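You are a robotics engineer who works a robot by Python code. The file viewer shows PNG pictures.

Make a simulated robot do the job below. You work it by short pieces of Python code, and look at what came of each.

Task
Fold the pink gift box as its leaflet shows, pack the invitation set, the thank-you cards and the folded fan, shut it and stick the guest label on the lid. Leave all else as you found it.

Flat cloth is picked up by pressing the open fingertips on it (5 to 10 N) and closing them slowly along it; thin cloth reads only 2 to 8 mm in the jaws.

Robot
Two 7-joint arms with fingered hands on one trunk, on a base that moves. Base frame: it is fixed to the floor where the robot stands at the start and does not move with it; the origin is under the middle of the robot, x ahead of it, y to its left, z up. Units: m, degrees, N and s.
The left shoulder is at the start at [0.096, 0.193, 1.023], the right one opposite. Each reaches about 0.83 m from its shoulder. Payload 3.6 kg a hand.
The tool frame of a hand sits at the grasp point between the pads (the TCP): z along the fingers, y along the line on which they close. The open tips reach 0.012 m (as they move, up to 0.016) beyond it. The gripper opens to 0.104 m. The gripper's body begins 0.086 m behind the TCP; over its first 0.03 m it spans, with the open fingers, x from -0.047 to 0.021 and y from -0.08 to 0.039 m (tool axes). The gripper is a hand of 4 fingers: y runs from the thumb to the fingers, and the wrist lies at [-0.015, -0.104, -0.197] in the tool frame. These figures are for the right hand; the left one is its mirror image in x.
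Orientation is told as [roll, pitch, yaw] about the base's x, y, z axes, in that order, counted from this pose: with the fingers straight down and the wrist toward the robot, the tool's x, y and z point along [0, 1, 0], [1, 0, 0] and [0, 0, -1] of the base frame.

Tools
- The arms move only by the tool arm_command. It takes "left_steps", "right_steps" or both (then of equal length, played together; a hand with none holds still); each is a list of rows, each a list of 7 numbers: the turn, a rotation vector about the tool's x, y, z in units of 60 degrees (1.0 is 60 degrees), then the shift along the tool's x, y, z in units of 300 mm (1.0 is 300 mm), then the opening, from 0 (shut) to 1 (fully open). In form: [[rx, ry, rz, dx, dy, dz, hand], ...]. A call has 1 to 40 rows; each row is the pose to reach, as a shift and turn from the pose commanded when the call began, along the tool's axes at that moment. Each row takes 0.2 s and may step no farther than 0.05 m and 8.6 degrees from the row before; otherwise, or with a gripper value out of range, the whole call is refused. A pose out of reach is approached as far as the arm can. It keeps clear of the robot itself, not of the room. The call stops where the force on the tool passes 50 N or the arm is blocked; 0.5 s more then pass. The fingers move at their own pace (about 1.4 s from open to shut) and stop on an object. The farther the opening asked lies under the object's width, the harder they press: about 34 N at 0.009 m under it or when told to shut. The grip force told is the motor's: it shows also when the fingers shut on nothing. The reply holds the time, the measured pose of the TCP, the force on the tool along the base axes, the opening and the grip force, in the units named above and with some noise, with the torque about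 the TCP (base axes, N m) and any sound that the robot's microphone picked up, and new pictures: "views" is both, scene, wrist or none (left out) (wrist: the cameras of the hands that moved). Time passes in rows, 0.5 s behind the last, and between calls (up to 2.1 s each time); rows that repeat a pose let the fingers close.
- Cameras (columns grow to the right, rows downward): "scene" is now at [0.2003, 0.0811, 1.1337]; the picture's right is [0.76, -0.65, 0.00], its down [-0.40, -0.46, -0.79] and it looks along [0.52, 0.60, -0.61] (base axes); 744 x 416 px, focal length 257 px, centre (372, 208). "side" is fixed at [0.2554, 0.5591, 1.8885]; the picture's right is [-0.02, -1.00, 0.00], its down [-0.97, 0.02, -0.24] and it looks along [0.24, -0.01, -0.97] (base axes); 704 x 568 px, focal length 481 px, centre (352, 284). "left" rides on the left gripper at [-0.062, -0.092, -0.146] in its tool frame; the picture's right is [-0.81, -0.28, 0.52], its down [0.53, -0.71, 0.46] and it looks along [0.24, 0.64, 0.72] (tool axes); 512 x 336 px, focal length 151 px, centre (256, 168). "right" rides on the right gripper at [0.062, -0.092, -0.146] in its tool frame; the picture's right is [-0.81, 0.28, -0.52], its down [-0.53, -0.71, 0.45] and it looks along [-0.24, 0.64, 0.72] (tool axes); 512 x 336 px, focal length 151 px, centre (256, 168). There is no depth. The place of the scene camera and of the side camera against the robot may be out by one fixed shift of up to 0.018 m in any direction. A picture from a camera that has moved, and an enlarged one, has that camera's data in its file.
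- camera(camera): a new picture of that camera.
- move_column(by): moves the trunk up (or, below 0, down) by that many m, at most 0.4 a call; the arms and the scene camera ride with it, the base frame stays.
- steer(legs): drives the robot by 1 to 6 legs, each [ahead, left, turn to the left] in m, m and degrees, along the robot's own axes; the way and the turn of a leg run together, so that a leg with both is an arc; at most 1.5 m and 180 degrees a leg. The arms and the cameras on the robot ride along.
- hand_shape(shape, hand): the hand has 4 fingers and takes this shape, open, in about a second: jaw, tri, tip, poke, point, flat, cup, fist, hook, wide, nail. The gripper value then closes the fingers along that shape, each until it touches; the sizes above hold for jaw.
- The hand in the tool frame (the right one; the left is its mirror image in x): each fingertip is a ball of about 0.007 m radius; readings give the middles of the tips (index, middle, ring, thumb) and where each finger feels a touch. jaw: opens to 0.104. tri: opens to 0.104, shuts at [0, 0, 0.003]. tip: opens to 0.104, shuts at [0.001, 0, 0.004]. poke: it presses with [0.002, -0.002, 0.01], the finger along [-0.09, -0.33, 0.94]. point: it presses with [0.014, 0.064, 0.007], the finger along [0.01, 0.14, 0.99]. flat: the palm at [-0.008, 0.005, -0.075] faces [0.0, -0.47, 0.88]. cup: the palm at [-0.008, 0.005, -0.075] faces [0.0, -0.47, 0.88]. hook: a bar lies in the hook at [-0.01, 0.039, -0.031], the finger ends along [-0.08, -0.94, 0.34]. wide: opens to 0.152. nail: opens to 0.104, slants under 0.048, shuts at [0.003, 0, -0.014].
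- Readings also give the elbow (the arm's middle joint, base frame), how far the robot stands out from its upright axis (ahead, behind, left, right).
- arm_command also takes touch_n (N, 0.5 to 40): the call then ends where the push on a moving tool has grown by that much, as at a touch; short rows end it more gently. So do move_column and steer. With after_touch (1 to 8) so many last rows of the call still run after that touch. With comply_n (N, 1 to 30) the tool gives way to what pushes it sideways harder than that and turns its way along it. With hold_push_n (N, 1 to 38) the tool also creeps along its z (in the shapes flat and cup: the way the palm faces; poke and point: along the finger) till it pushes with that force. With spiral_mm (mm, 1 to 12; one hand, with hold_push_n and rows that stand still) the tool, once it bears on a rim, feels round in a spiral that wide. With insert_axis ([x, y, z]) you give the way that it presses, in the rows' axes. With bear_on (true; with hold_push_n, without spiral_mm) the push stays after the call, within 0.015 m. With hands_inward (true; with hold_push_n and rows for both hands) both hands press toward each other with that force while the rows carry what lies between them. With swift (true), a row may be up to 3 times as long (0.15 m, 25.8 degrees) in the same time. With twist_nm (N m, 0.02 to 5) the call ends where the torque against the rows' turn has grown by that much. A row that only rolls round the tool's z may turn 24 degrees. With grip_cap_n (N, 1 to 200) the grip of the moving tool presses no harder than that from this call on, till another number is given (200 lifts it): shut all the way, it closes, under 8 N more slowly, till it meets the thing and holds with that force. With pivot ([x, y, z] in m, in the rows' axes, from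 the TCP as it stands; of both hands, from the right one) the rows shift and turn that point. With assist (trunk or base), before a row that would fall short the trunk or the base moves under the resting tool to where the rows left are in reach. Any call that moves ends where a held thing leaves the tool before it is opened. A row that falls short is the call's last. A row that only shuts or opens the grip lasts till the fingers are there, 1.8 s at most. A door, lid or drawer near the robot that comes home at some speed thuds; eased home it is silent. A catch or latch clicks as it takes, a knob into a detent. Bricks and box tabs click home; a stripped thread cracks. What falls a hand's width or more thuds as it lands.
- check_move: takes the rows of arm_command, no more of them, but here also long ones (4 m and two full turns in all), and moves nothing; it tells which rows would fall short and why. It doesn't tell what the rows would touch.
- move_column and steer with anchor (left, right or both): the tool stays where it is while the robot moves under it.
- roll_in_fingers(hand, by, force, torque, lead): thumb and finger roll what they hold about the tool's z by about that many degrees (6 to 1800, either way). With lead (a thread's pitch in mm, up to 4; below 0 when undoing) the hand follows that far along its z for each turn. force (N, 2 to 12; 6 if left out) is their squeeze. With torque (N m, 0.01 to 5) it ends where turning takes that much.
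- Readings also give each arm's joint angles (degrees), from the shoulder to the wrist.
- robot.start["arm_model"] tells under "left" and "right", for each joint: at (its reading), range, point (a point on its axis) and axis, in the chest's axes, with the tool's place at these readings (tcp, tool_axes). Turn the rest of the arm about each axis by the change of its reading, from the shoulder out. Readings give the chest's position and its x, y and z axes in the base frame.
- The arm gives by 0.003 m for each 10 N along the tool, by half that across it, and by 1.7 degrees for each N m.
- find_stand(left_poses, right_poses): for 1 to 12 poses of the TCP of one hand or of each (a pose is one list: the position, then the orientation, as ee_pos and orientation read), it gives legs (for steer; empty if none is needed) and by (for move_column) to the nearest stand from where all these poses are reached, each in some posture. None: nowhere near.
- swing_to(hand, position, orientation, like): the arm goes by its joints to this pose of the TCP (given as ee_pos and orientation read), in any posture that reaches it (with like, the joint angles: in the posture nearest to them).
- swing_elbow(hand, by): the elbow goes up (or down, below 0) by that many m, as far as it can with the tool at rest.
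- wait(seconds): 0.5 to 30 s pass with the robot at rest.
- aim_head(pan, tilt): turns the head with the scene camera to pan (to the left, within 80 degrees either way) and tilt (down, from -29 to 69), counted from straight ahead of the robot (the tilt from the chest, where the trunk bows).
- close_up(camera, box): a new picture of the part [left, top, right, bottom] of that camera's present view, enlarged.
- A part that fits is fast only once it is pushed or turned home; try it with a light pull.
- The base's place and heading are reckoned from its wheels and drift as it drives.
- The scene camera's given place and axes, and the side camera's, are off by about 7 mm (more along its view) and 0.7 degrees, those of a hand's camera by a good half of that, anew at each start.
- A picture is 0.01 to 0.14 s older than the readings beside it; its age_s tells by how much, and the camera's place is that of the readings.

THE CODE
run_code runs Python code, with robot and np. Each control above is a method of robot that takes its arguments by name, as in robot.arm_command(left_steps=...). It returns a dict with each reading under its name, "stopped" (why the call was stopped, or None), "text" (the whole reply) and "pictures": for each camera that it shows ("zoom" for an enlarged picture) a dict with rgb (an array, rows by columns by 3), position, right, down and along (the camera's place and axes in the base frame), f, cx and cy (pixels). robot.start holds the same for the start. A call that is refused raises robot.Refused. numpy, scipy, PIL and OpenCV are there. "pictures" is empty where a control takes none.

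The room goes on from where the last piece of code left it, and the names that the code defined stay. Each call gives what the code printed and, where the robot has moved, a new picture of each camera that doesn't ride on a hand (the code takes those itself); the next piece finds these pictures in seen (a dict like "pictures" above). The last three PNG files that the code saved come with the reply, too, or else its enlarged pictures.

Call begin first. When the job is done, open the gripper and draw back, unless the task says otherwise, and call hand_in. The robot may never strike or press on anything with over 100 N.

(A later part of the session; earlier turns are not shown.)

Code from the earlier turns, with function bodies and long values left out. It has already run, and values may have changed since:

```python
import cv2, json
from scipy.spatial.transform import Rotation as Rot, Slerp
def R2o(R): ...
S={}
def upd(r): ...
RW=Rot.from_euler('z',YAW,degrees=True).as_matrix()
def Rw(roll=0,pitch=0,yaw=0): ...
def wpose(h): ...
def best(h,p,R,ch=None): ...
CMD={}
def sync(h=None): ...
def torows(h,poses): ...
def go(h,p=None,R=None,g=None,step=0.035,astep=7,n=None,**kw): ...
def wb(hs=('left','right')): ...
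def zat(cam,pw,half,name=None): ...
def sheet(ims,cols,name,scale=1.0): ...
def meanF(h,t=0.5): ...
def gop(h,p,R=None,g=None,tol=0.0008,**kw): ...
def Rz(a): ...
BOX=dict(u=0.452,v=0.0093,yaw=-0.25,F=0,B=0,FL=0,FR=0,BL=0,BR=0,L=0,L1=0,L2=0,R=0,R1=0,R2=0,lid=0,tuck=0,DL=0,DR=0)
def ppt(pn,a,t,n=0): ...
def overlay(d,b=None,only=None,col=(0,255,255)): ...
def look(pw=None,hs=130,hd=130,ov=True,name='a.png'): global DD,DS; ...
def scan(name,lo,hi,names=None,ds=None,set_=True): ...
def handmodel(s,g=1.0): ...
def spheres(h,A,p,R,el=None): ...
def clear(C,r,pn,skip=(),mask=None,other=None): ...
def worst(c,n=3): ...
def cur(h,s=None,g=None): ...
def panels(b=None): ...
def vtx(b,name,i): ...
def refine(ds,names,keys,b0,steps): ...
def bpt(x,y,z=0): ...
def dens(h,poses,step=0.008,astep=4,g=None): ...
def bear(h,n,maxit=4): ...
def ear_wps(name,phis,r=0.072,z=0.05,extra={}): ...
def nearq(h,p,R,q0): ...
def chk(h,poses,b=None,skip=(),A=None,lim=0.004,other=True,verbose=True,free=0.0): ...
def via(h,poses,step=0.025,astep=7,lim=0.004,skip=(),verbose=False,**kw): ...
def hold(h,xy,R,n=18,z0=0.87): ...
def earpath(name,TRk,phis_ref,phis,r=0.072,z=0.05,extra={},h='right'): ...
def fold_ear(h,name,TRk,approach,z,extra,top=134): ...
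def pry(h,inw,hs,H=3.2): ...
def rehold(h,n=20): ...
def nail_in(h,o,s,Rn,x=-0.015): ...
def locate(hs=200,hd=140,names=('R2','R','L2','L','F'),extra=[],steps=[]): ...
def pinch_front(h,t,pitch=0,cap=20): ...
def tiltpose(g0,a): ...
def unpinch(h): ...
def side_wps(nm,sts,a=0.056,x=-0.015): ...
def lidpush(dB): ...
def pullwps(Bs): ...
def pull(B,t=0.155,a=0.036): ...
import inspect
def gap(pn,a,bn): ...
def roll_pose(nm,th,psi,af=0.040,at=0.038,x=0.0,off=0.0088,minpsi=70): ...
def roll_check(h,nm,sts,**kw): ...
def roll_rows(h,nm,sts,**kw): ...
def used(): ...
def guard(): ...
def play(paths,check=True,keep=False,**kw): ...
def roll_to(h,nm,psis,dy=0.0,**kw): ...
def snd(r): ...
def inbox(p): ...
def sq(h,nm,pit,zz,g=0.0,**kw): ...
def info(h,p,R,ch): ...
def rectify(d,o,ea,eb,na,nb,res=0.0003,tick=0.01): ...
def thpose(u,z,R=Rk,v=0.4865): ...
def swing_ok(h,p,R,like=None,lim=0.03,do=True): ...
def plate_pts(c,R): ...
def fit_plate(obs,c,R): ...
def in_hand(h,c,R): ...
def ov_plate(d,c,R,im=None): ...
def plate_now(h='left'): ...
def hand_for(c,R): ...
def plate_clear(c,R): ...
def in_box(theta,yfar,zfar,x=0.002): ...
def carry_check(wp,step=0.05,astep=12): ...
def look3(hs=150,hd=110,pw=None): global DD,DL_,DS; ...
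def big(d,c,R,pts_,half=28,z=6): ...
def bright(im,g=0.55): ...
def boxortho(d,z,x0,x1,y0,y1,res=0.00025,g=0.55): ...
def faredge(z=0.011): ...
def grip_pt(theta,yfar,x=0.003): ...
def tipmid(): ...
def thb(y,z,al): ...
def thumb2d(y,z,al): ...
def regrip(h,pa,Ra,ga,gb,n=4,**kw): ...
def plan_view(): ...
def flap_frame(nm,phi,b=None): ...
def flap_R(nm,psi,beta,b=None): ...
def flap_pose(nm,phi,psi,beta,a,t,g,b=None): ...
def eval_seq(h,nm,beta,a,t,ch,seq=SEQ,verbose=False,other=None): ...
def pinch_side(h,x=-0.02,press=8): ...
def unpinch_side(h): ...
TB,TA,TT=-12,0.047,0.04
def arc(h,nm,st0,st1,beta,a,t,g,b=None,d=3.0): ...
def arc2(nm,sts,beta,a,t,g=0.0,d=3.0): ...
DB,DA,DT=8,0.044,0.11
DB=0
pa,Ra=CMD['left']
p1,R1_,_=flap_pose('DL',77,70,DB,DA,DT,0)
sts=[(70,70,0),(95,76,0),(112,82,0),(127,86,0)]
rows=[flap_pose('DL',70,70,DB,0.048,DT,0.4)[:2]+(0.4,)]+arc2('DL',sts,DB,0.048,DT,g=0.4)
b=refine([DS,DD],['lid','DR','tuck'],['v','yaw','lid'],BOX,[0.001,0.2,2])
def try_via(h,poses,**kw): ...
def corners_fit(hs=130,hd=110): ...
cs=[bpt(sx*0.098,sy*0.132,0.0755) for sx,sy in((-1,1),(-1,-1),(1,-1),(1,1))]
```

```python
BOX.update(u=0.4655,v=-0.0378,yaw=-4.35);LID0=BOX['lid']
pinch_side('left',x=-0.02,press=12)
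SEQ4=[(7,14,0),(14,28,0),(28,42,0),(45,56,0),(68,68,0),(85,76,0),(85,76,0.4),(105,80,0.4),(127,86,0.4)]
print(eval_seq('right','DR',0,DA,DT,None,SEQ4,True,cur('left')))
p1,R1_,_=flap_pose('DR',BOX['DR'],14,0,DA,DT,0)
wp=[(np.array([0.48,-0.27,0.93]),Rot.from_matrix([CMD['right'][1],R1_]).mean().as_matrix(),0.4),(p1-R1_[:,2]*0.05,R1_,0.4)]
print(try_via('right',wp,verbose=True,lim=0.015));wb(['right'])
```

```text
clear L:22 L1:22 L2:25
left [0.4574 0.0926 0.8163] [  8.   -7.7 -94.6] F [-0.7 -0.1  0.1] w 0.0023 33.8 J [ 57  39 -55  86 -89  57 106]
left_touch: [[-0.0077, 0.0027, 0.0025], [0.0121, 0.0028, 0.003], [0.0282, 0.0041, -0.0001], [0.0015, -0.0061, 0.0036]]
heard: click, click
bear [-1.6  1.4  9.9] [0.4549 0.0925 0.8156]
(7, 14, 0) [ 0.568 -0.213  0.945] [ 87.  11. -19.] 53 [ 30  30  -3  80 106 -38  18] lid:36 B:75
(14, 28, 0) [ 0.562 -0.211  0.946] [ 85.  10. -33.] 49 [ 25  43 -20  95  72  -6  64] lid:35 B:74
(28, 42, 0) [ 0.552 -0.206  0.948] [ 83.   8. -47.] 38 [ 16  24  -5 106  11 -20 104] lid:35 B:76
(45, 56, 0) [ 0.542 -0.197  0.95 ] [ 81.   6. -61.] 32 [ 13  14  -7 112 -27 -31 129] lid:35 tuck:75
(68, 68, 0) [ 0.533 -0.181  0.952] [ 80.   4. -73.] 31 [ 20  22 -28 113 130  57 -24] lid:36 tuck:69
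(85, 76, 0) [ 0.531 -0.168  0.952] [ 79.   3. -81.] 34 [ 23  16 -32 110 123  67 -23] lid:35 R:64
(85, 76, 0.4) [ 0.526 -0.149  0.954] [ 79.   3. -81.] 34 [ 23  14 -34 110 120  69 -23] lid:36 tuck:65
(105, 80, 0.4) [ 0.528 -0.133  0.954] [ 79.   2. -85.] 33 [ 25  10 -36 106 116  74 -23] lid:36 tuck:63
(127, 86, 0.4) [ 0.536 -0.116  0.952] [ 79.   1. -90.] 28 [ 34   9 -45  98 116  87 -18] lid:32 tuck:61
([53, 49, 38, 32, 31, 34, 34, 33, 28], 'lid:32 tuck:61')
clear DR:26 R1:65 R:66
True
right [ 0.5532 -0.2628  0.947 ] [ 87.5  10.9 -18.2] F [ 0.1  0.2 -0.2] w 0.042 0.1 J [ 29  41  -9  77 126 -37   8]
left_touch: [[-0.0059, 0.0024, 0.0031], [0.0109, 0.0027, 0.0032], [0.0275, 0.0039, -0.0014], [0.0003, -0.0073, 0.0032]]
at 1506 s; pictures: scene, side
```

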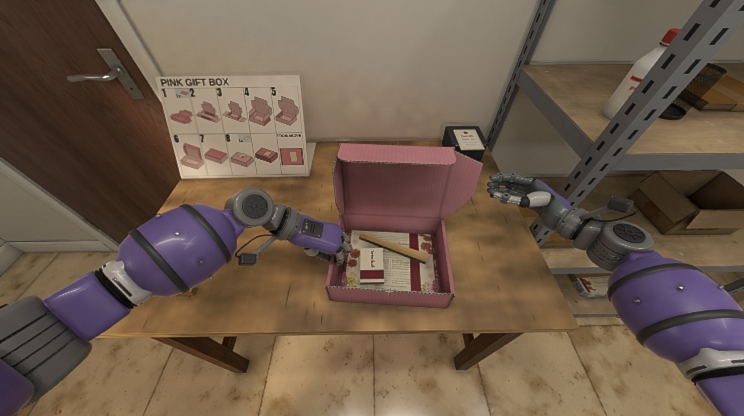

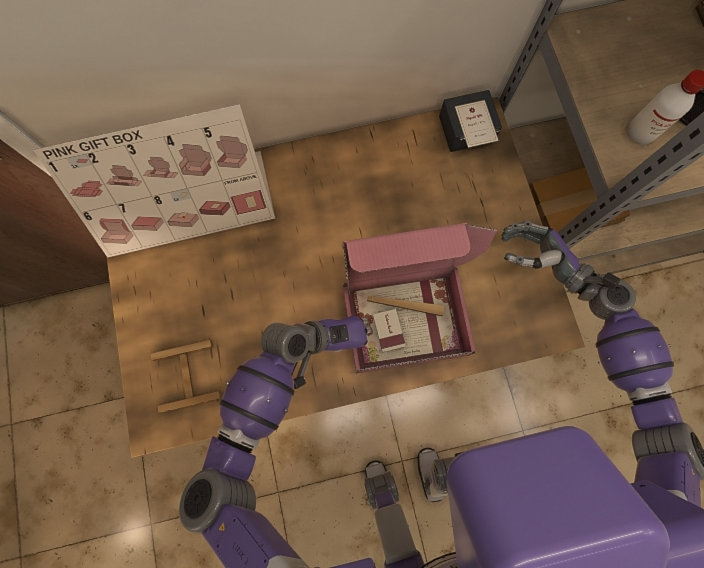

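```python
look(bpt(0.06,-0.05,0.12),hs=130,hd=110,ov=False)
BOX.update(refine([DS,DD],['F','R1','R','lid','DR','tuck'],['u','v','yaw','lid','DR'],BOX,[0.0007,0.0007,0.2,0.7,1]));LID0=BOX['lid']
p1,R1_,_=flap_pose('DR',BOX['DR'],14,0,DA,DT,0)
gop('right',p1,R1_,step=0.012,touch_n=3);rehold('left',12)
go('right',g=0.0,n=5,grip_cap_n=25,keep=True)
sts=[(BOX['DR'],14,0),(14,28,0),(28,42,0),(45,56,0),(68,68,0),(88,78,0)]
for i in range(5):
    r=play({'right':arc2('DR',sts[i:i+2],0,DA,DT)},keep=True,touch_n=12)
    print(sts[i+1],meanF('right').round(1),S['right_moment'],S['right_touch'][3],np.round(S['right_joint angles']),snd(r))
    BOX['DR']=sts[i+1][0]
    if r['stopped']: break
look(bpt(0.08,-0.05,0.15),hs=130,hd=110)
```

```text
{'u': 0.4675, 'v': -0.0365, 'yaw': -4.1227, 'lid': -7.936, 'DR': 9.6884} 0.89
hold ok [-1.4  1.2  9.4]
(14, 28, 0) [ 0.9 -0.7  1.4] [-0.03, -0.1, 0.06] [-0.0003, -0.005, 0.0028] [ 30.  50. -32.  95. 116.   3.  27.] []
(28, 42, 0) [-0.  -1.9  2.8] [-0.03, -0.06, 0.11] [0.0008, -0.005, 0.003] [ 38.  56. -51. 106. 136.  34.  13.] []
(45, 56, 0) [ 0.3 -3.1  0.9] [-0.06, -0.11, 0.08] [0.0003, -0.0056, 0.0036] [ 37.  49. -53. 112. 140.  57.   2.] []
(68, 68, 0) [ 0.5 -4.1  0.1] [-0.06, -0.09, -0.08] [0.0004, -0.0051, 0.0015] [ 38.  39. -54. 112. 137.  75.  -5.] []
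(88, 78, 0) [ 1.1 -4.4  0.8] [-0.02, -0.08, -0.08] [0.0009, -0.0051, 0.0022] [ 39.  29. -55. 108. 132.  87. -10.] []
at 1525 s; pictures: scene, side, a.png
```

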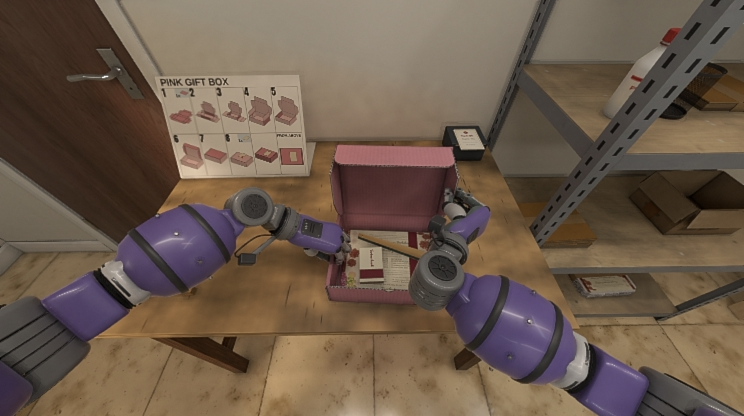

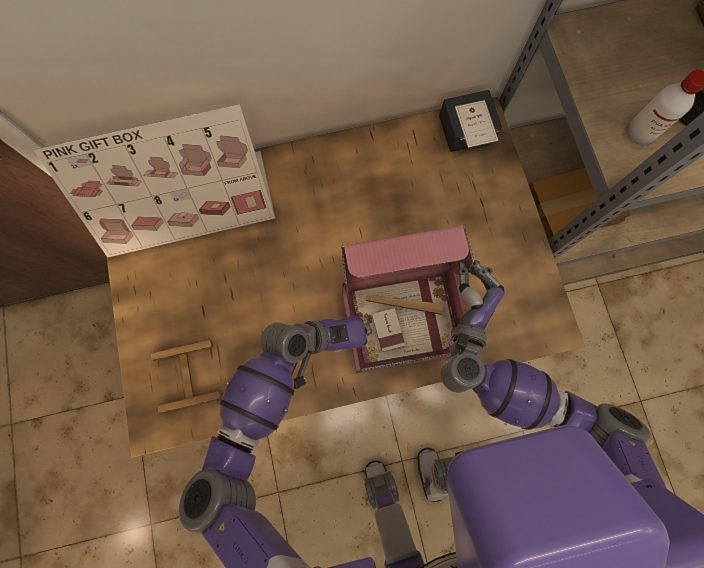

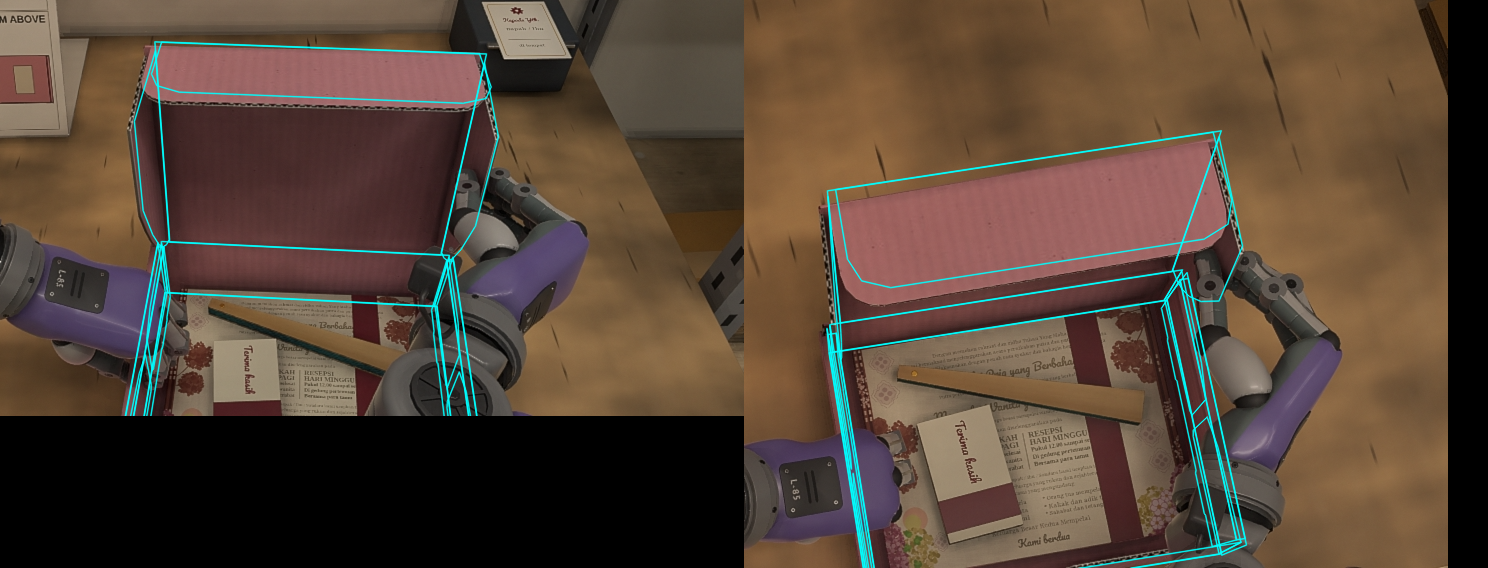

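```python
BOX.update(refine([DS,DD],['lid','DL','tuck','L1','F'],['v','yaw','lid'],BOX,[0.001,0.25,1]));scan('DR',70,95);LID0=BOX['lid']-1.5
pa,Ra=CMD['right']
rows=[]
for g in (0.1,0.2,0.3,0.4): rows+=[(pa-Ra@np.array([0,0.052*g,0]),Ra,g)]*2
play({'right':rows},keep=True)
sts=[(88,78,0),(100,78,0),(112,82,0),(126,85,0)]
rows=[flap_pose('DR',88,78,0,0.048,DT,0.4,dict(BOX,lid=LID0))[:2]+(0.4,)]+arc2('DR',sts,0,0.048,DT,g=0.4)
r=play({'right':dens('right',rows,0.005,3)},keep=True,touch_n=10);print(meanF('right').round(1),S['right_moment'],S['right_touch'],np.round(S['right_joint angles']))
look(bpt(0.08,-0.05,0.15),hs=130,hd=110,ov=False)
b=refine([DS,DD],['lid','DL','tuck'],['v','yaw','lid'],BOX,[0.001,0.2,2]);b['DR']=121
sheet([overlay(DS,b),overlay(DD,b)],2,'b.png')
r=play({'right':arc2('DR',sts[::-1]+[(70,70,0)],0,0.048,DT,g=0.4)},keep=True)
p1,R1_,_=flap_pose('DR',84,70,0,DA,DT,0)
via('right',[(p1,R1_),(p1-R1_[:,2]*0.05,R1_),(p1-R1_[:,2]*0.045+[0.0,-0.08,0],flap_R('DR',50,0))],skip=('DR',),step=0.015)
BOX['DR']=86;corners_fit()
```

```text
{'v': -0.0341, 'yaw': -3.1319, 'lid': -5.9001} 0.74
DR [(84.5, 0.94), (71.5, 0.49)]
[-0.3 -3.   0.6] [0.0, -0.02, -0.04] [[0.006, 0.0222, 0.0072], [-0.0133, 0.0236, 0.0101], None, None] [ 42.  16. -58.  99. 125.  95. -12.]
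{'v': -0.0345, 'yaw': -3.0443, 'lid': -8.4151} 1.04
{'u': 0.4695, 'v': -0.035, 'yaw': -3.3471} 0.85
{'lid': -8.3579, 'DR': 85.4127, 'DL': 85.3809, 'tuck': 93.1242} 0.91
at 1538 s; pictures: scene, side, b.png, a.png
```

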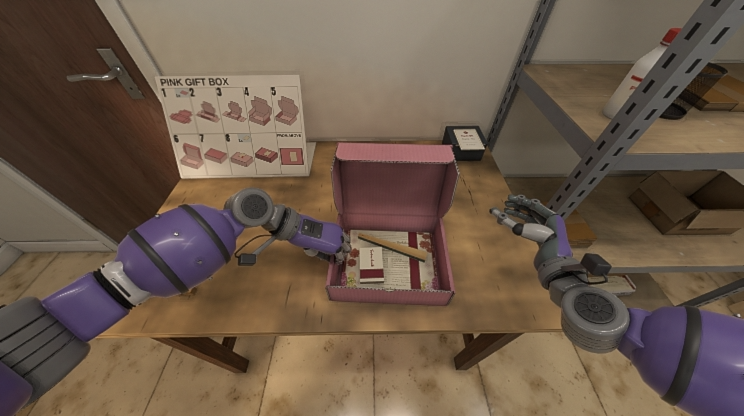

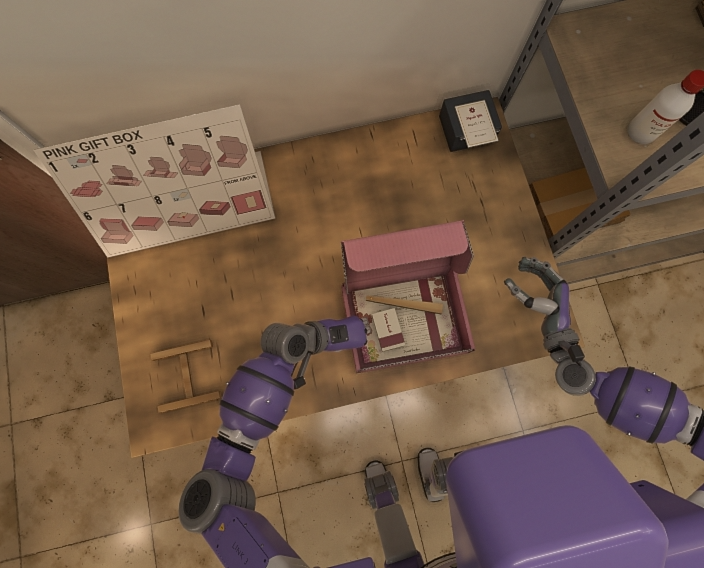

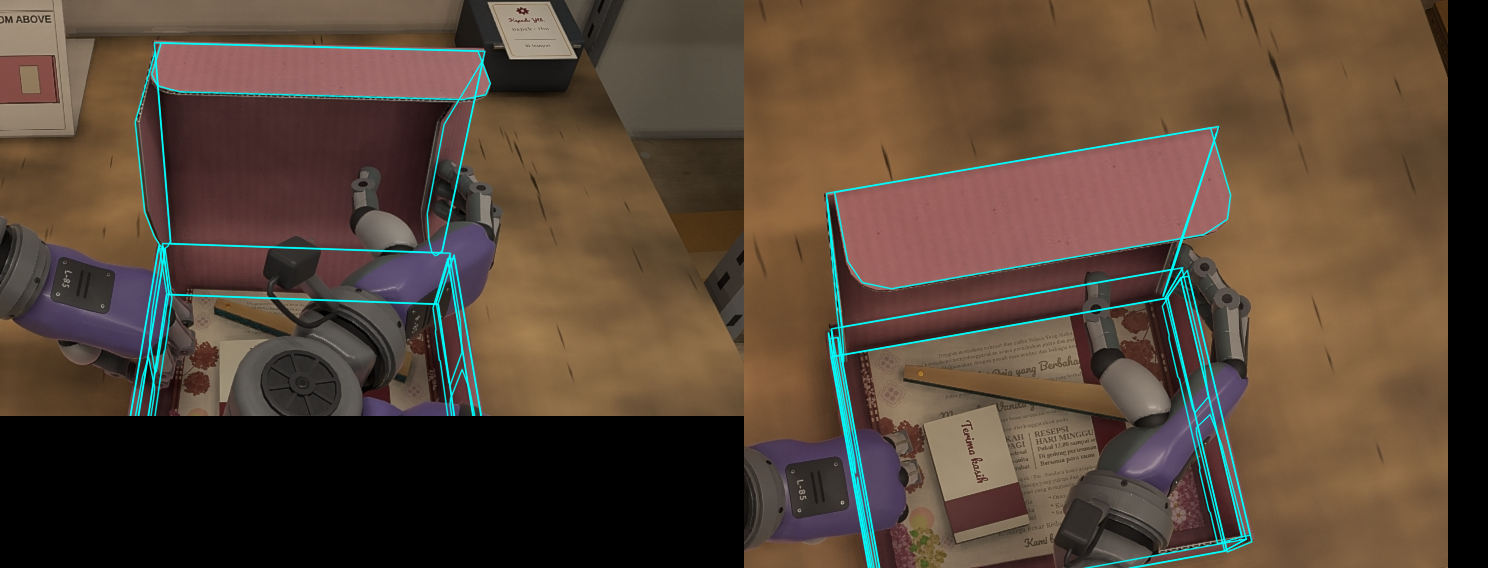

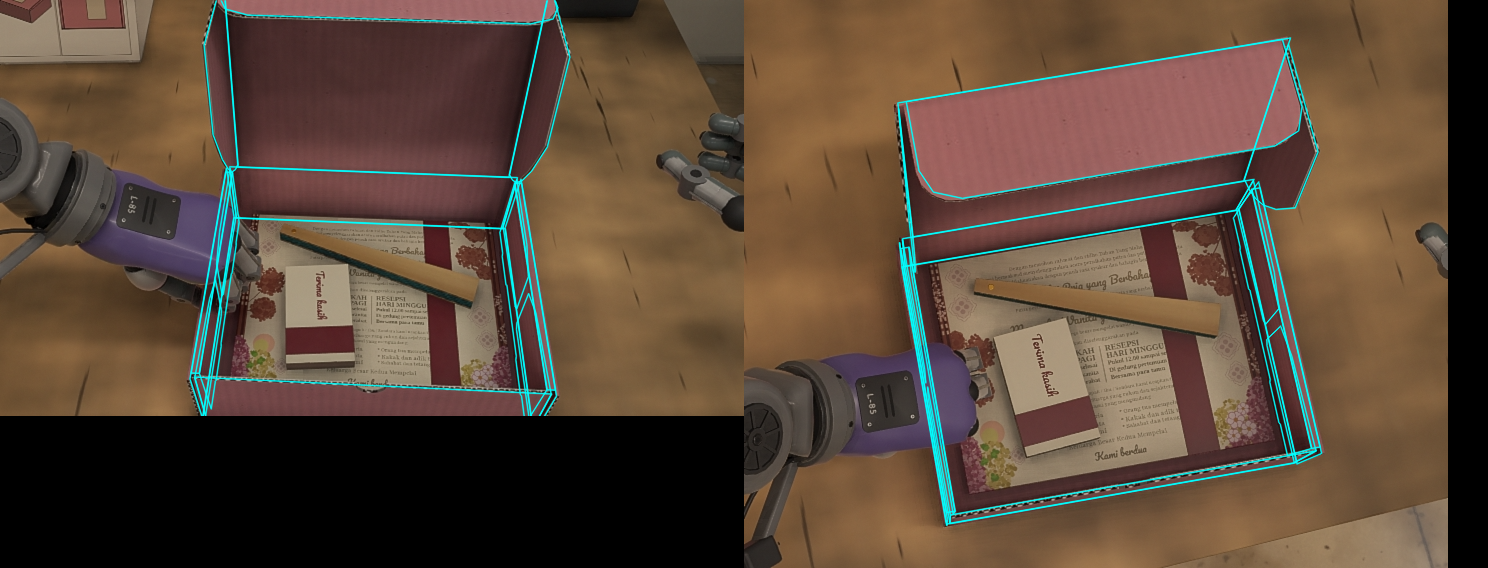

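```python
HEARD=[]
class _Log:
    def __init__(s,r): s._r=r
    def __getattr__(s,k):
        a=getattr(s._r,k)
        if not callable(a) or isinstance(a,type): return a
        def f(*x,**kw):
            r=a(*x,**kw)
            if isinstance(r,dict):
                for l in r.get('text','').split('\n'):
                    if l.startswith('heard'): HEARD.append((k,r.get('time'),l));print('>>',k,r.get('time'),l)
            return r
        return f
if not isinstance(robot,_Log): robot=_Log(robot)
unpinch_side('left')
def tabs_view(name='a.png'):
    ims=[]
    for s in (1,-1):
        ims.append(bright(zat('scene',bpt(0.02,s*0.12,0.02),62)['rgb'],0.6))
    for s in (1,-1):
        d=zat('scene',bpt(-0.098,s*0.127,0.065),62);ims+= [cv2.resize(big(d,0,0,[bpt(-0.098,s*0.127,0.068)],40,5)[0],(416,416))]
    sheet(ims,2,name)
tabs_view()
```

```text
at 1543 s; pictures: scene, side, a.png
```

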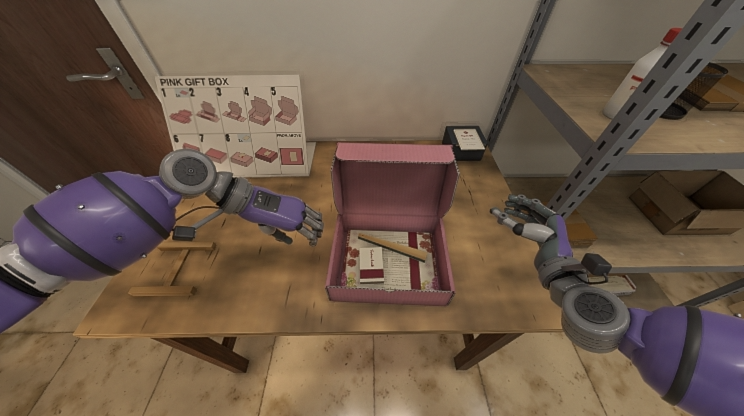

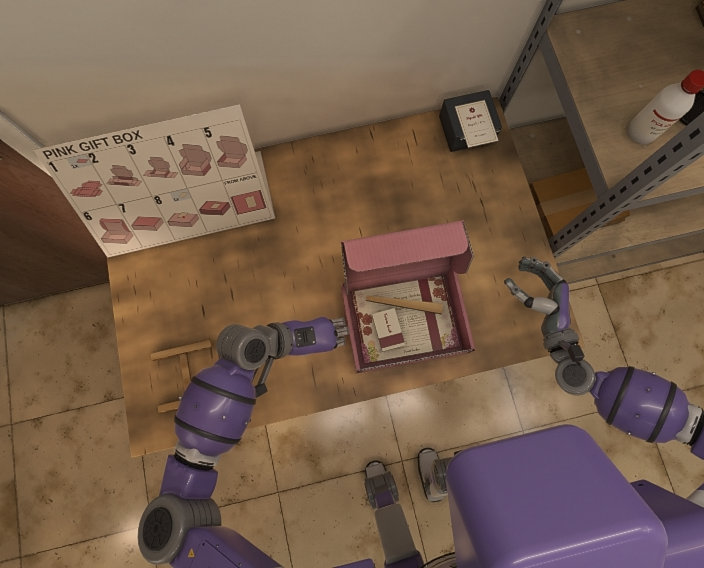

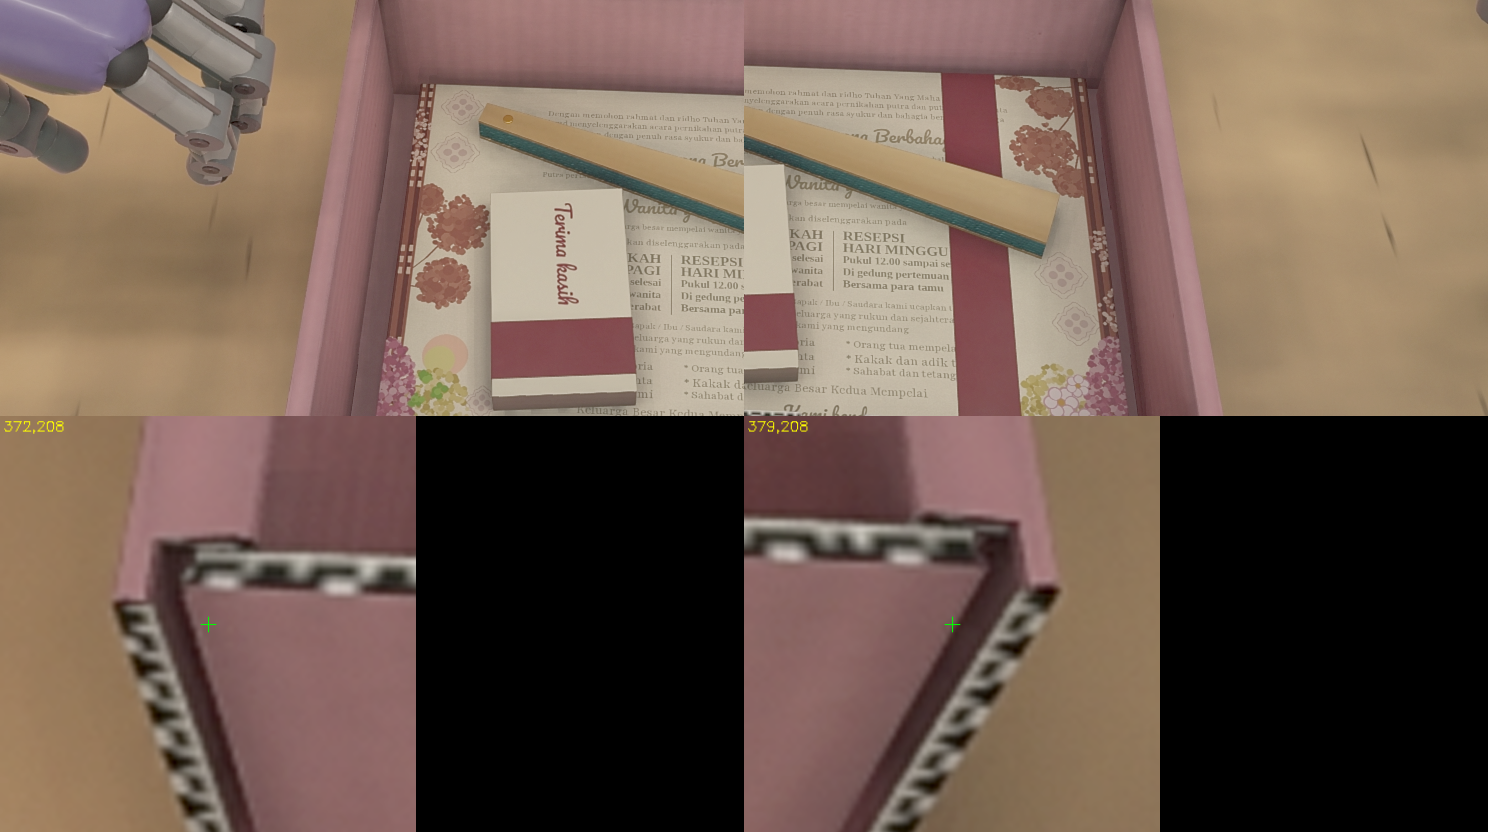

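```python
pinch_side('left',x=-0.02,press=10);print('pinched',HEARD)
sync('left');pa,Ra=CMD['left'];go('left',g=0.35,n=5,keep=True);upd(robot.wait(seconds=1));print('released',HEARD)
go('left',pa+[0,0,0.045],Ra,step=0.012);go('left',pa+[0,0.06,0.08],Ra,step=0.02)
corners_fit()
```

```text
clear L:22 L1:22 L2:25
left [0.457  0.0916 0.8169] [  8.   -8.2 -93.5] F [-1.4  0.8  0. ] w 0.0009 33.7 J [ 56  39 -55  87 -89  56 107]
left_touch: [[-0.0063, 0.0021, 0.0035], [0.014, 0.0022, 0.0031], [0.0284, 0.0022, 0.0011], [-0.0002, -0.0083, 0.003]]
bear [-3.1  1.2  9.5] [0.4563 0.0918 0.8174]
pinched []
released []
{'u': 0.4714, 'v': -0.0348, 'yaw': -3.0829} 0.85
{'lid': -8.2406, 'DR': 84.8481, 'DL': 86.0197, 'tuck': 92.9514} 0.91
at 1560 s; pictures: scene, side, a.png
```

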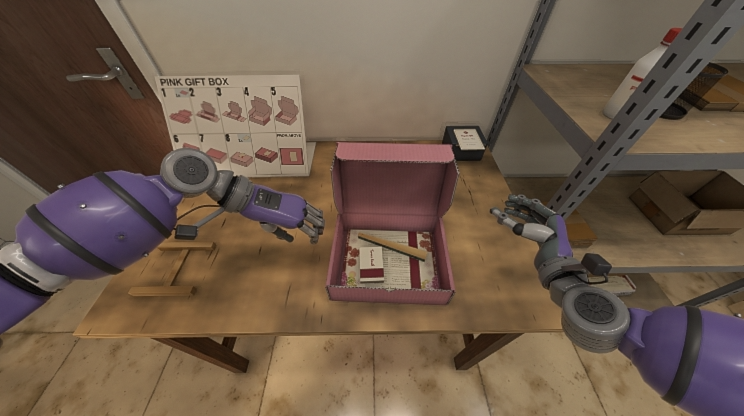

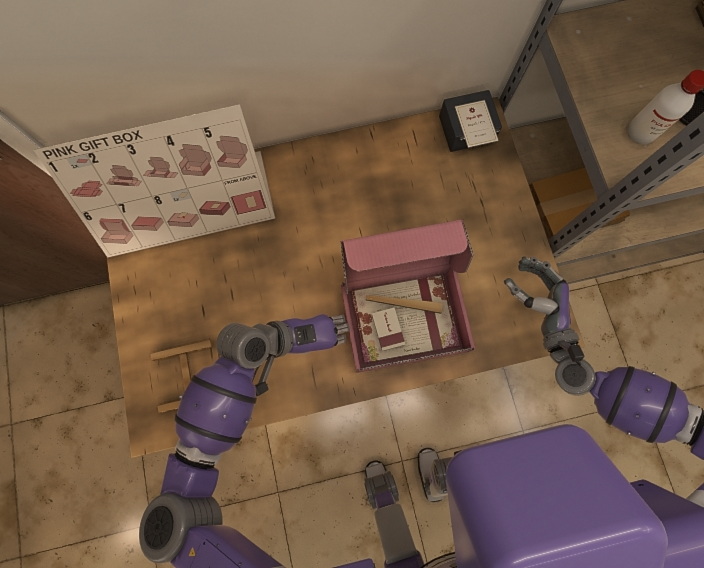

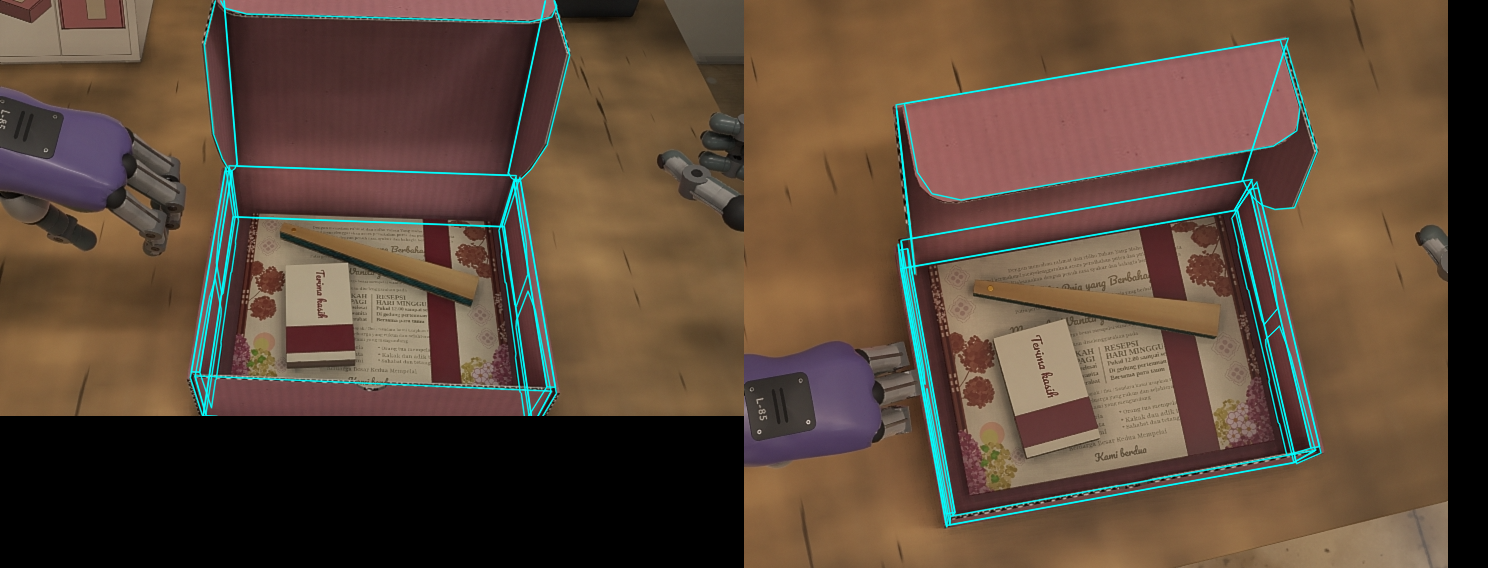

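```python
ok=try_via('right',[(np.array([0.45,-0.26,0.93]),Rw(30,-15,55),0.35),(np.array([0.44,-0.22,0.91]),Rw(-8,-8,BOX['yaw']+90),0.35)],verbose=True);wb(['right'])
if ok:
    pinch_side('right',x=-0.03,press=10)
    LID0=BOX['lid']
    p1,R1_,_=flap_pose('tuck',93,86,TB,TA,TT,0)
    ok=try_via('left',[(np.array([0.45,0.13,0.99]),Rw(-10,-45,-45),0.4),(p1-R1_[:,2]*0.06,R1_,0.4)],verbose=True);wb(['left'])
    if ok:
        gop('left',p1,R1_,step=0.012,touch_n=3)
        print(robot.check_move(left_steps=torows('left',arc2('tuck',[(93,86,0),(60,55,0),(25,20,0)],TB,TA,TT)))['text'][:250])
look(bpt(0.1,0,0.2),hs=130,hd=110)
```

```text
clear DR:47 post:58 shelf:63
right [ 0.4407 -0.2195  0.9097] [-8.3 -8.  86.8] F [0.4 1.3 0.7] w 0.0369 0.1 J [ 83  69 -85  99 -58  47  98]
clear R:22 R1:22 R2:25
right [ 0.4337 -0.1605  0.8161] [-7.7 -8.1 87.4] F [-0.1  0.   0.3] w 0.0032 33.6 J [ 76  57 -90  93 -61  36  96]
right_touch: [[0.0059, 0.0039, 0.0037], [-0.0084, 0.0046, 0.003], [-0.0268, 0.003, -0.001], [0.0012, -0.0058, 0.0028]]
bear [-0.  -1.3  7.6] [ 0.4326 -0.1604  0.8185]
clear tuck:35 DL:40 L1:70
left [0.5061 0.0187 1.0436] [-11.3 -74.8  -3.6] F [-0.3 -0.1  0.5] w 0.0409 0.1 J [ 30  24 -47 115 -86 -39 101]
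right_touch: [[0.006, 0.0029, 0.0024], [-0.0116, 0.0039, 0.0031], [-0.0272, 0.0038, 0.0007], [0.0005, -0.0053, 0.0027]]
every row is in reach
left fingertips at the last pose, as now bent (base frame): [[0.58, 0.501, 1.072], [0.578, 0.518, 1.069], [0.576, 0.534, 1.069], [0.525, 0.499, 1.063]]
at 1584 s; pictures: scene, side, a.png
```

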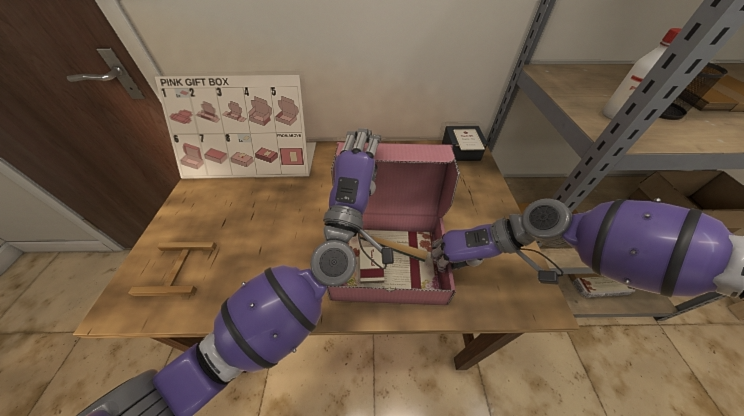

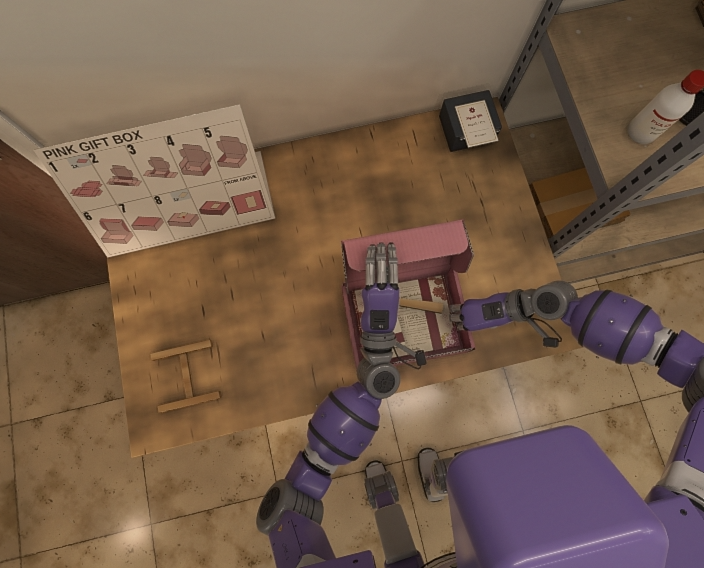

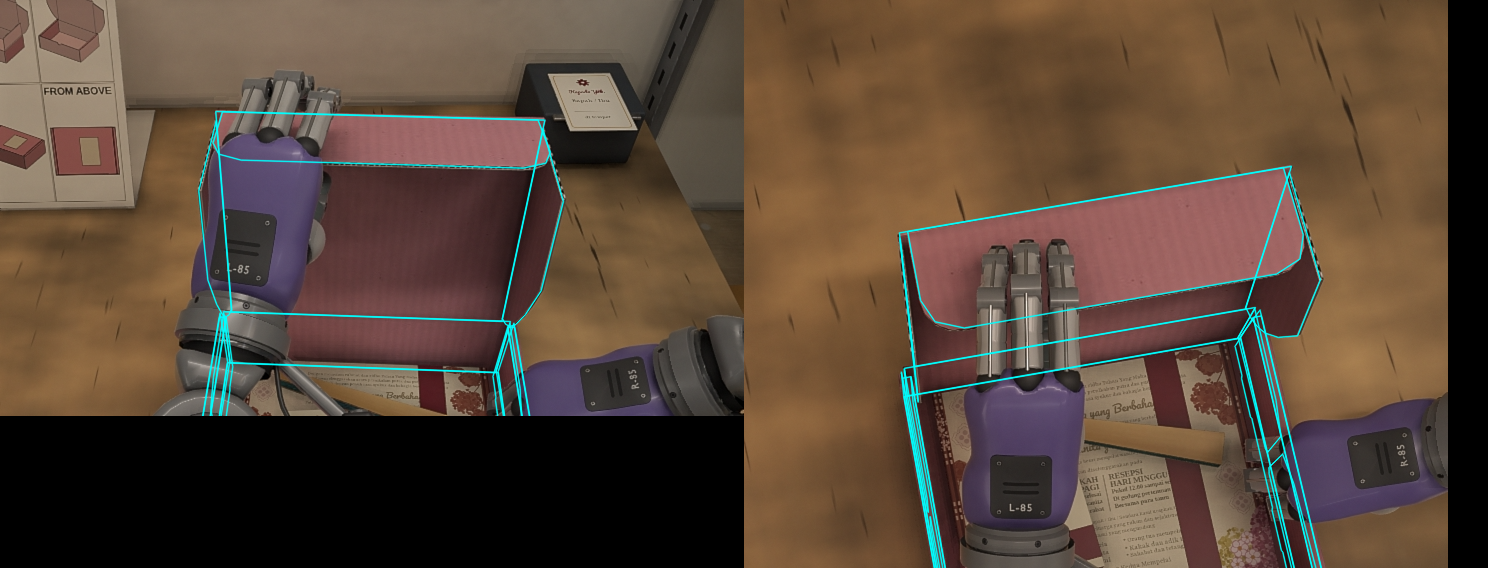

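```python
def hinge_moment(h,nm):
    F=meanF(h,0.8);M=RW.T@np.array(S[h+'_moment']);f=panels()[nm];p=wpose(h)[0];ax=np.cross(f['a'],f['n'])
    return round(float(-(M+np.cross(p-f['o'],F))@ax),3),F.round(1)
go('left',g=0.0,n=5,grip_cap_n=15,keep=True);print(93,hinge_moment('left','tuck'))
sts=[(93,86,0),(78,72,0),(63,56,0),(48,40,0),(35,26,0)]
for i in range(4):
    r=play({'left':arc2('tuck',sts[i:i+2],TB,TA,TT)},keep=True,touch_n=10);BOX['tuck']=sts[i+1][0];print(sts[i+1],hinge_moment('left','tuck'))
    if r['stopped']: break
sts=[sts[i+1],(55,55,0),(75,74,0),(90,86,0),(105,96,-3)]
for i in range(4):
    r=play({'left':arc2('tuck',sts[i:i+2],TB,TA,TT)},keep=True,touch_n=10);BOX['tuck']=sts[i+1][0];BOX['lid']=LID0+sts[i+1][2];print(sts[i+1],hinge_moment('left','tuck'))
look(bpt(0.1,0,0.2),hs=130,hd=110,ov=False);BOX.update(refine([DS,DD],['lid','DL','DR'],['lid'],BOX,[1]));scan('tuck',85,115)
go('left',g=0.55,n=6,keep=True);wb(['left'])
look(bpt(0.1,0,0.2),hs=130,hd=110,ov=False);BOX.update(refine([DS,DD],['lid','DL','DR'],['lid'],BOX,[1.5]));scan('tuck',55,105)
sheet([overlay(DS),overlay(DD)],2,'a.png')
```

```text
93 (-0.016, array([ 0.1, -0.1,  1. ]))
(78, 72, 0) (-0.075, array([ 0.1, -0.4, -0.5]))
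(63, 56, 0) (-0.087, array([ 0.1, -0.3, -1.8]))
(48, 40, 0) (-0.087, array([ 0. , -0.5, -2.6]))
(35, 26, 0) (-0.072, array([ 0. ,  0.1, -3.5]))
(55, 55, 0) (0.0, array([-0.2,  1.9,  0.5]))
(75, 74, 0) (0.112, array([0.5, 0.8, 2.6]))
(90, 86, 0) (0.102, array([-0.1, -0.1,  3.8]))
(105, 96, -3) (0.176, array([-0.2, -1. ,  4.6]))
{'lid': -11.4386} 0.99
tuck [(99.5, 1.03), (91.5, 0.58)]
left [0.5712 0.0014 1.0239] [ -5.7 -82.3  -9.7] F [ 0.4 -0.5  0.3] w 0.0577 0.0 J [  41   18  -51   91 -108  -43  127]
right_touch: [[0.006, 0.0023, 0.0027], [-0.0098, 0.0029, 0.0033], [-0.0267, 0.0041, -0.001], [0.0015, -0.0075, 0.0038]]
{'lid': -9.7293} 1.0
tuck [(69.5, 1.1), (90.0, 0.55)]
at 1611 s; pictures: scene, side, a.png
```

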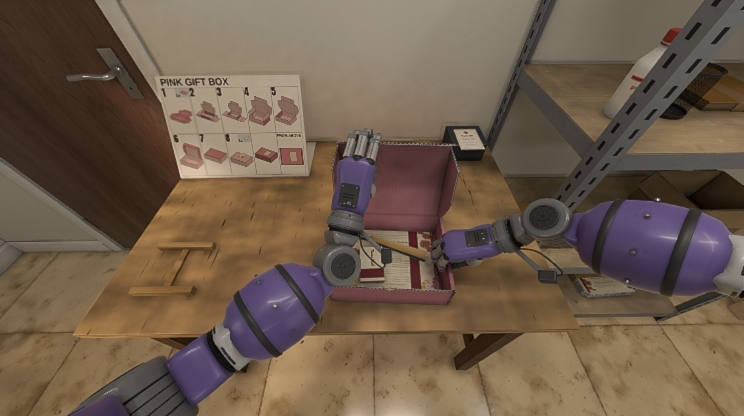

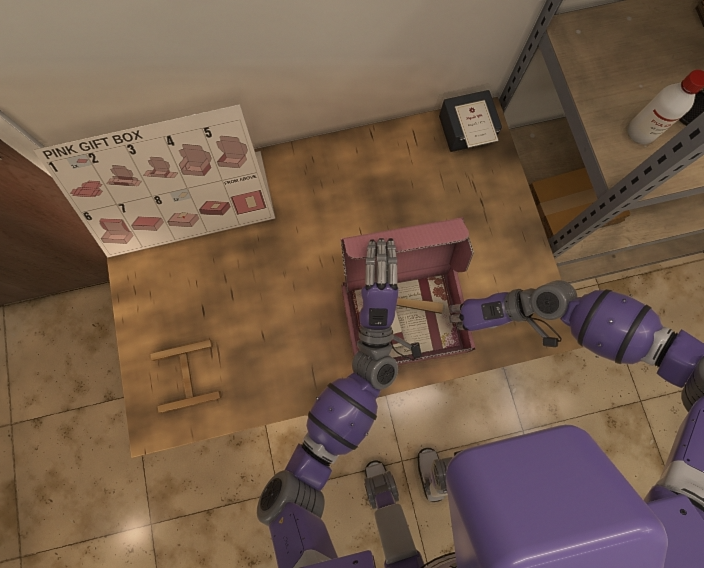

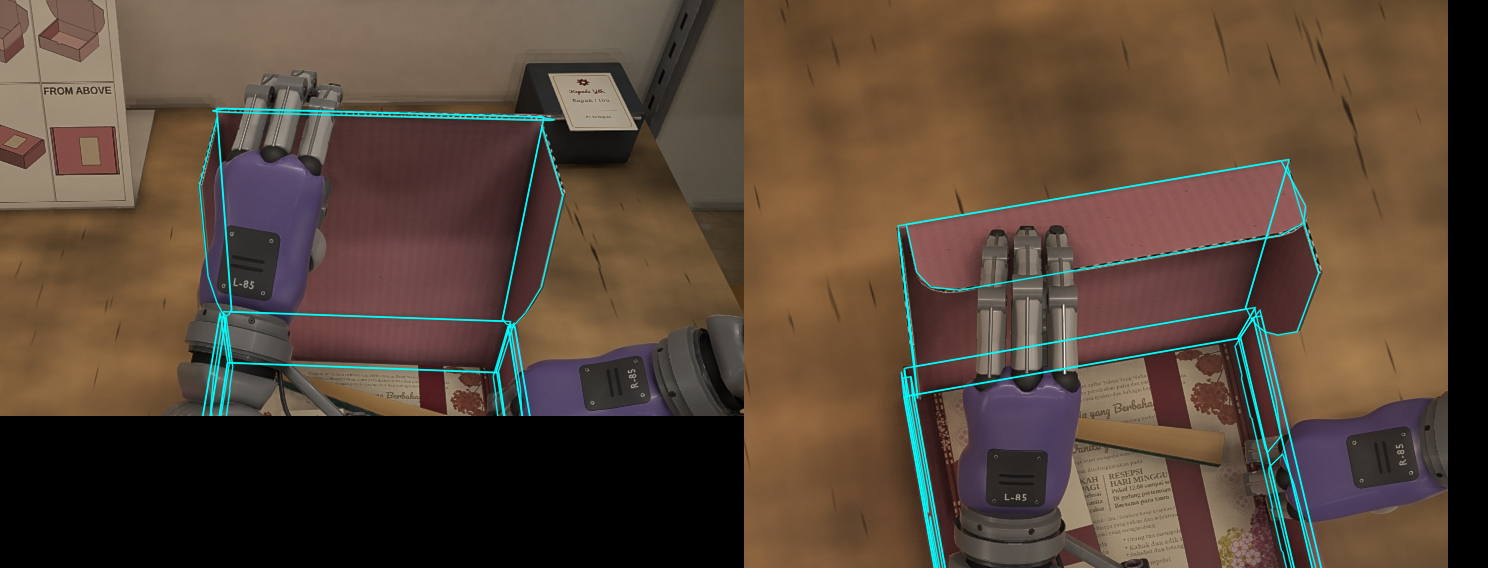

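```python
def lidbox(eps,phi,**kw):
    B=90 if eps<85 else 88.5 if eps<95 else BOX['B']
    return dict(BOX,B=B,lid=180-eps-B,tuck=phi,**kw)
def shut_pose(eps,phi,y0=-0.04,tf=0.162,at=0.04,pmax=14,g=None,pitch=None):
    pn=panels(lidbox(eps,phi));f=ppt(pn['lid'],tf,y0,-0.0088);t=ppt(pn['tuck'],at,y0,-0.0088)
    d=Rz(BOX['yaw']).T@(f-t);pit=-np.degrees(np.arctan2(d[2],d[0]));dist=np.linalg.norm(d)
    gg=(dist/2-0.0075)/0.052 if g is None else g
    pit=min(pit,pmax) if pitch is None else pitch
    R=Rw(0,pit,BOX['yaw']);return f-R@np.array([0,0.0072+0.052*gg,0.004]),R,gg
PH1=[(102,14),(90,14),(75,12),(60,8),(45,2),(32,-6)]
q=None
for eps,pit in PH1:
    p,R,g=shut_pose(eps,70,g=1.0,pitch=pit);q,m,el=best('left',p,R);C,r,tg=spheres('left',handmodel('jaw',g),p,R,el)
    print(eps,p.round(3),R2o(R).round(),round(m),q.round().astype(int),worst(clear(C,r,panels(lidbox(eps,70))),3))
for eps,phi in [(32,60),(32,75),(30,90),(27,105),(22,105),(17,104)]:
    p,R,g=shut_pose(eps,phi);q,m,el=best('left',p,R);pn=panels(lidbox(eps,phi));C,r,tg=spheres('left',handmodel('jaw',g),p,R,el)
    print((eps,phi),p.round(3),R2o(R).round(),'g%.2f'%g,round(m),q.round().astype(int),worst(clear(C,r,pn),3),'tip',inbox(ppt(pn['tuck'],0.068,0,-0.0015)))
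for nm,pp,o in [('front',bpt(-0.115,-0.10,0.04),(-10,-25,70)),('front',bpt(-0.115,-0.10,0.04),(-20,-30,60)),('back',bpt(0.125,-0.09,0.035),(0,-20,87)),('back',bpt(0.125,-0.09,0.035),(10,-30,87))]:
    q,m,el=best('right',pp,Rw(*o));C,r,tg=spheres('right',handmodel('jaw',0),pp,Rw(*o),el);print(nm,o,round(m),q.round().astype(int),worst(clear(C,r,panels(lidbox(30,70))),4))
```

```text
102 [ 0.556 -0.079  1.01 ] [-0. 14. -3.] 27 [106   4 -88  69  65 -80  64] lid:-8 tuck:-6 DR:64
90 [ 0.52  -0.078  1.016] [-0. 14. -3.] 30 [110   7 -92  81  68 -80  73] lid:-2 tuck:-1 DR:64
75 [ 0.476 -0.075  1.01 ] [ 0. 12. -3.] 32 [110  10 -93  95  64 -83  83] lid:-0 tuck:6 DR:65
60 [ 0.435 -0.073  0.992] [ 0.  8. -3.] 31 [111  12 -99 107  59 -84  96] lid:-0 tuck:11 DR:66
45 [ 0.399 -0.071  0.962] [ 0.  2. -3.] 28 [ 109   10 -105  116   48  -87  109] lid:0 tuck:14 DR:66
32 [ 0.374 -0.07   0.927] [ 0. -6. -3.] 18 [  99    8 -109  121   31  -97  115] lid:0 tuck:16 DR:66
(32, 60) [ 0.4   -0.071  0.931] [-0. -3. -3.] g0.51 22 [  99   11 -104  116   34  -93  108] lid:0 tuck:1 DR:66 tip [-0.1249 -0.      0.1431]
(32, 75) [ 0.401 -0.071  0.926] [ -0. -12.  -3.] g0.48 13 [  52    8  -70  118  -12 -102   65] lid:0 tuck:1 DR:66 tip [-0.1149 -0.      0.1284]
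(30, 90) [ 0.401 -0.071  0.916] [  0. -23.  -3.] g0.44 24 [ 41   9 -69 118 -32 -91  61] lid:0 tuck:1 F:60 tip [-0.1028  0.      0.1099]
(27, 105) [ 0.401 -0.071  0.904] [  0. -35.  -3.] g0.40 30 [ 29   9 -67 114 -53 -76  65] lid:-0 tuck:1 F:45 tip [-0.0879 -0.      0.0931]
(22, 105) [ 0.396 -0.071  0.889] [ -0. -40.  -3.] g0.40 32 [ 25   9 -68 110 -63 -71  71] lid:-0 tuck:1 F:28 tip [-0.0889 -0.      0.0769]
(17, 104) [ 0.391 -0.071  0.874] [  0. -45.  -3.] g0.40 33 [ 23  10 -67 105 -72 -67  79] lid:-0 tuck:1 F:11 tip [-0.0898 -0.      0.0607]
front (-10, -25, 70) 35 [ 14  55 -34 109 -74  23  95] tuck:-6 F:-3 R2:12 FR:15
front (-20, -30, 60) 31 [  4  53 -34 113  12   2   0] F:-5 tuck:-1 R2:5 FR:8
Traceback (most recent call last):
  File "code192", line 19, in <module>
    q,m,el=best('right',pp,Rw(*o));C,r,tg=spheres('right',handmodel('jaw',0),pp,Rw(*o),el);print(nm,o,round(m),q.round().astype(int),worst(clear(C,r,panels(lidbox(30,70))),4))
                                                                                                               ^^^^^^^
AttributeError: 'NoneType' object has no attribute 'round'
at 1611 s; pictures: none, as the robot has not moved
```

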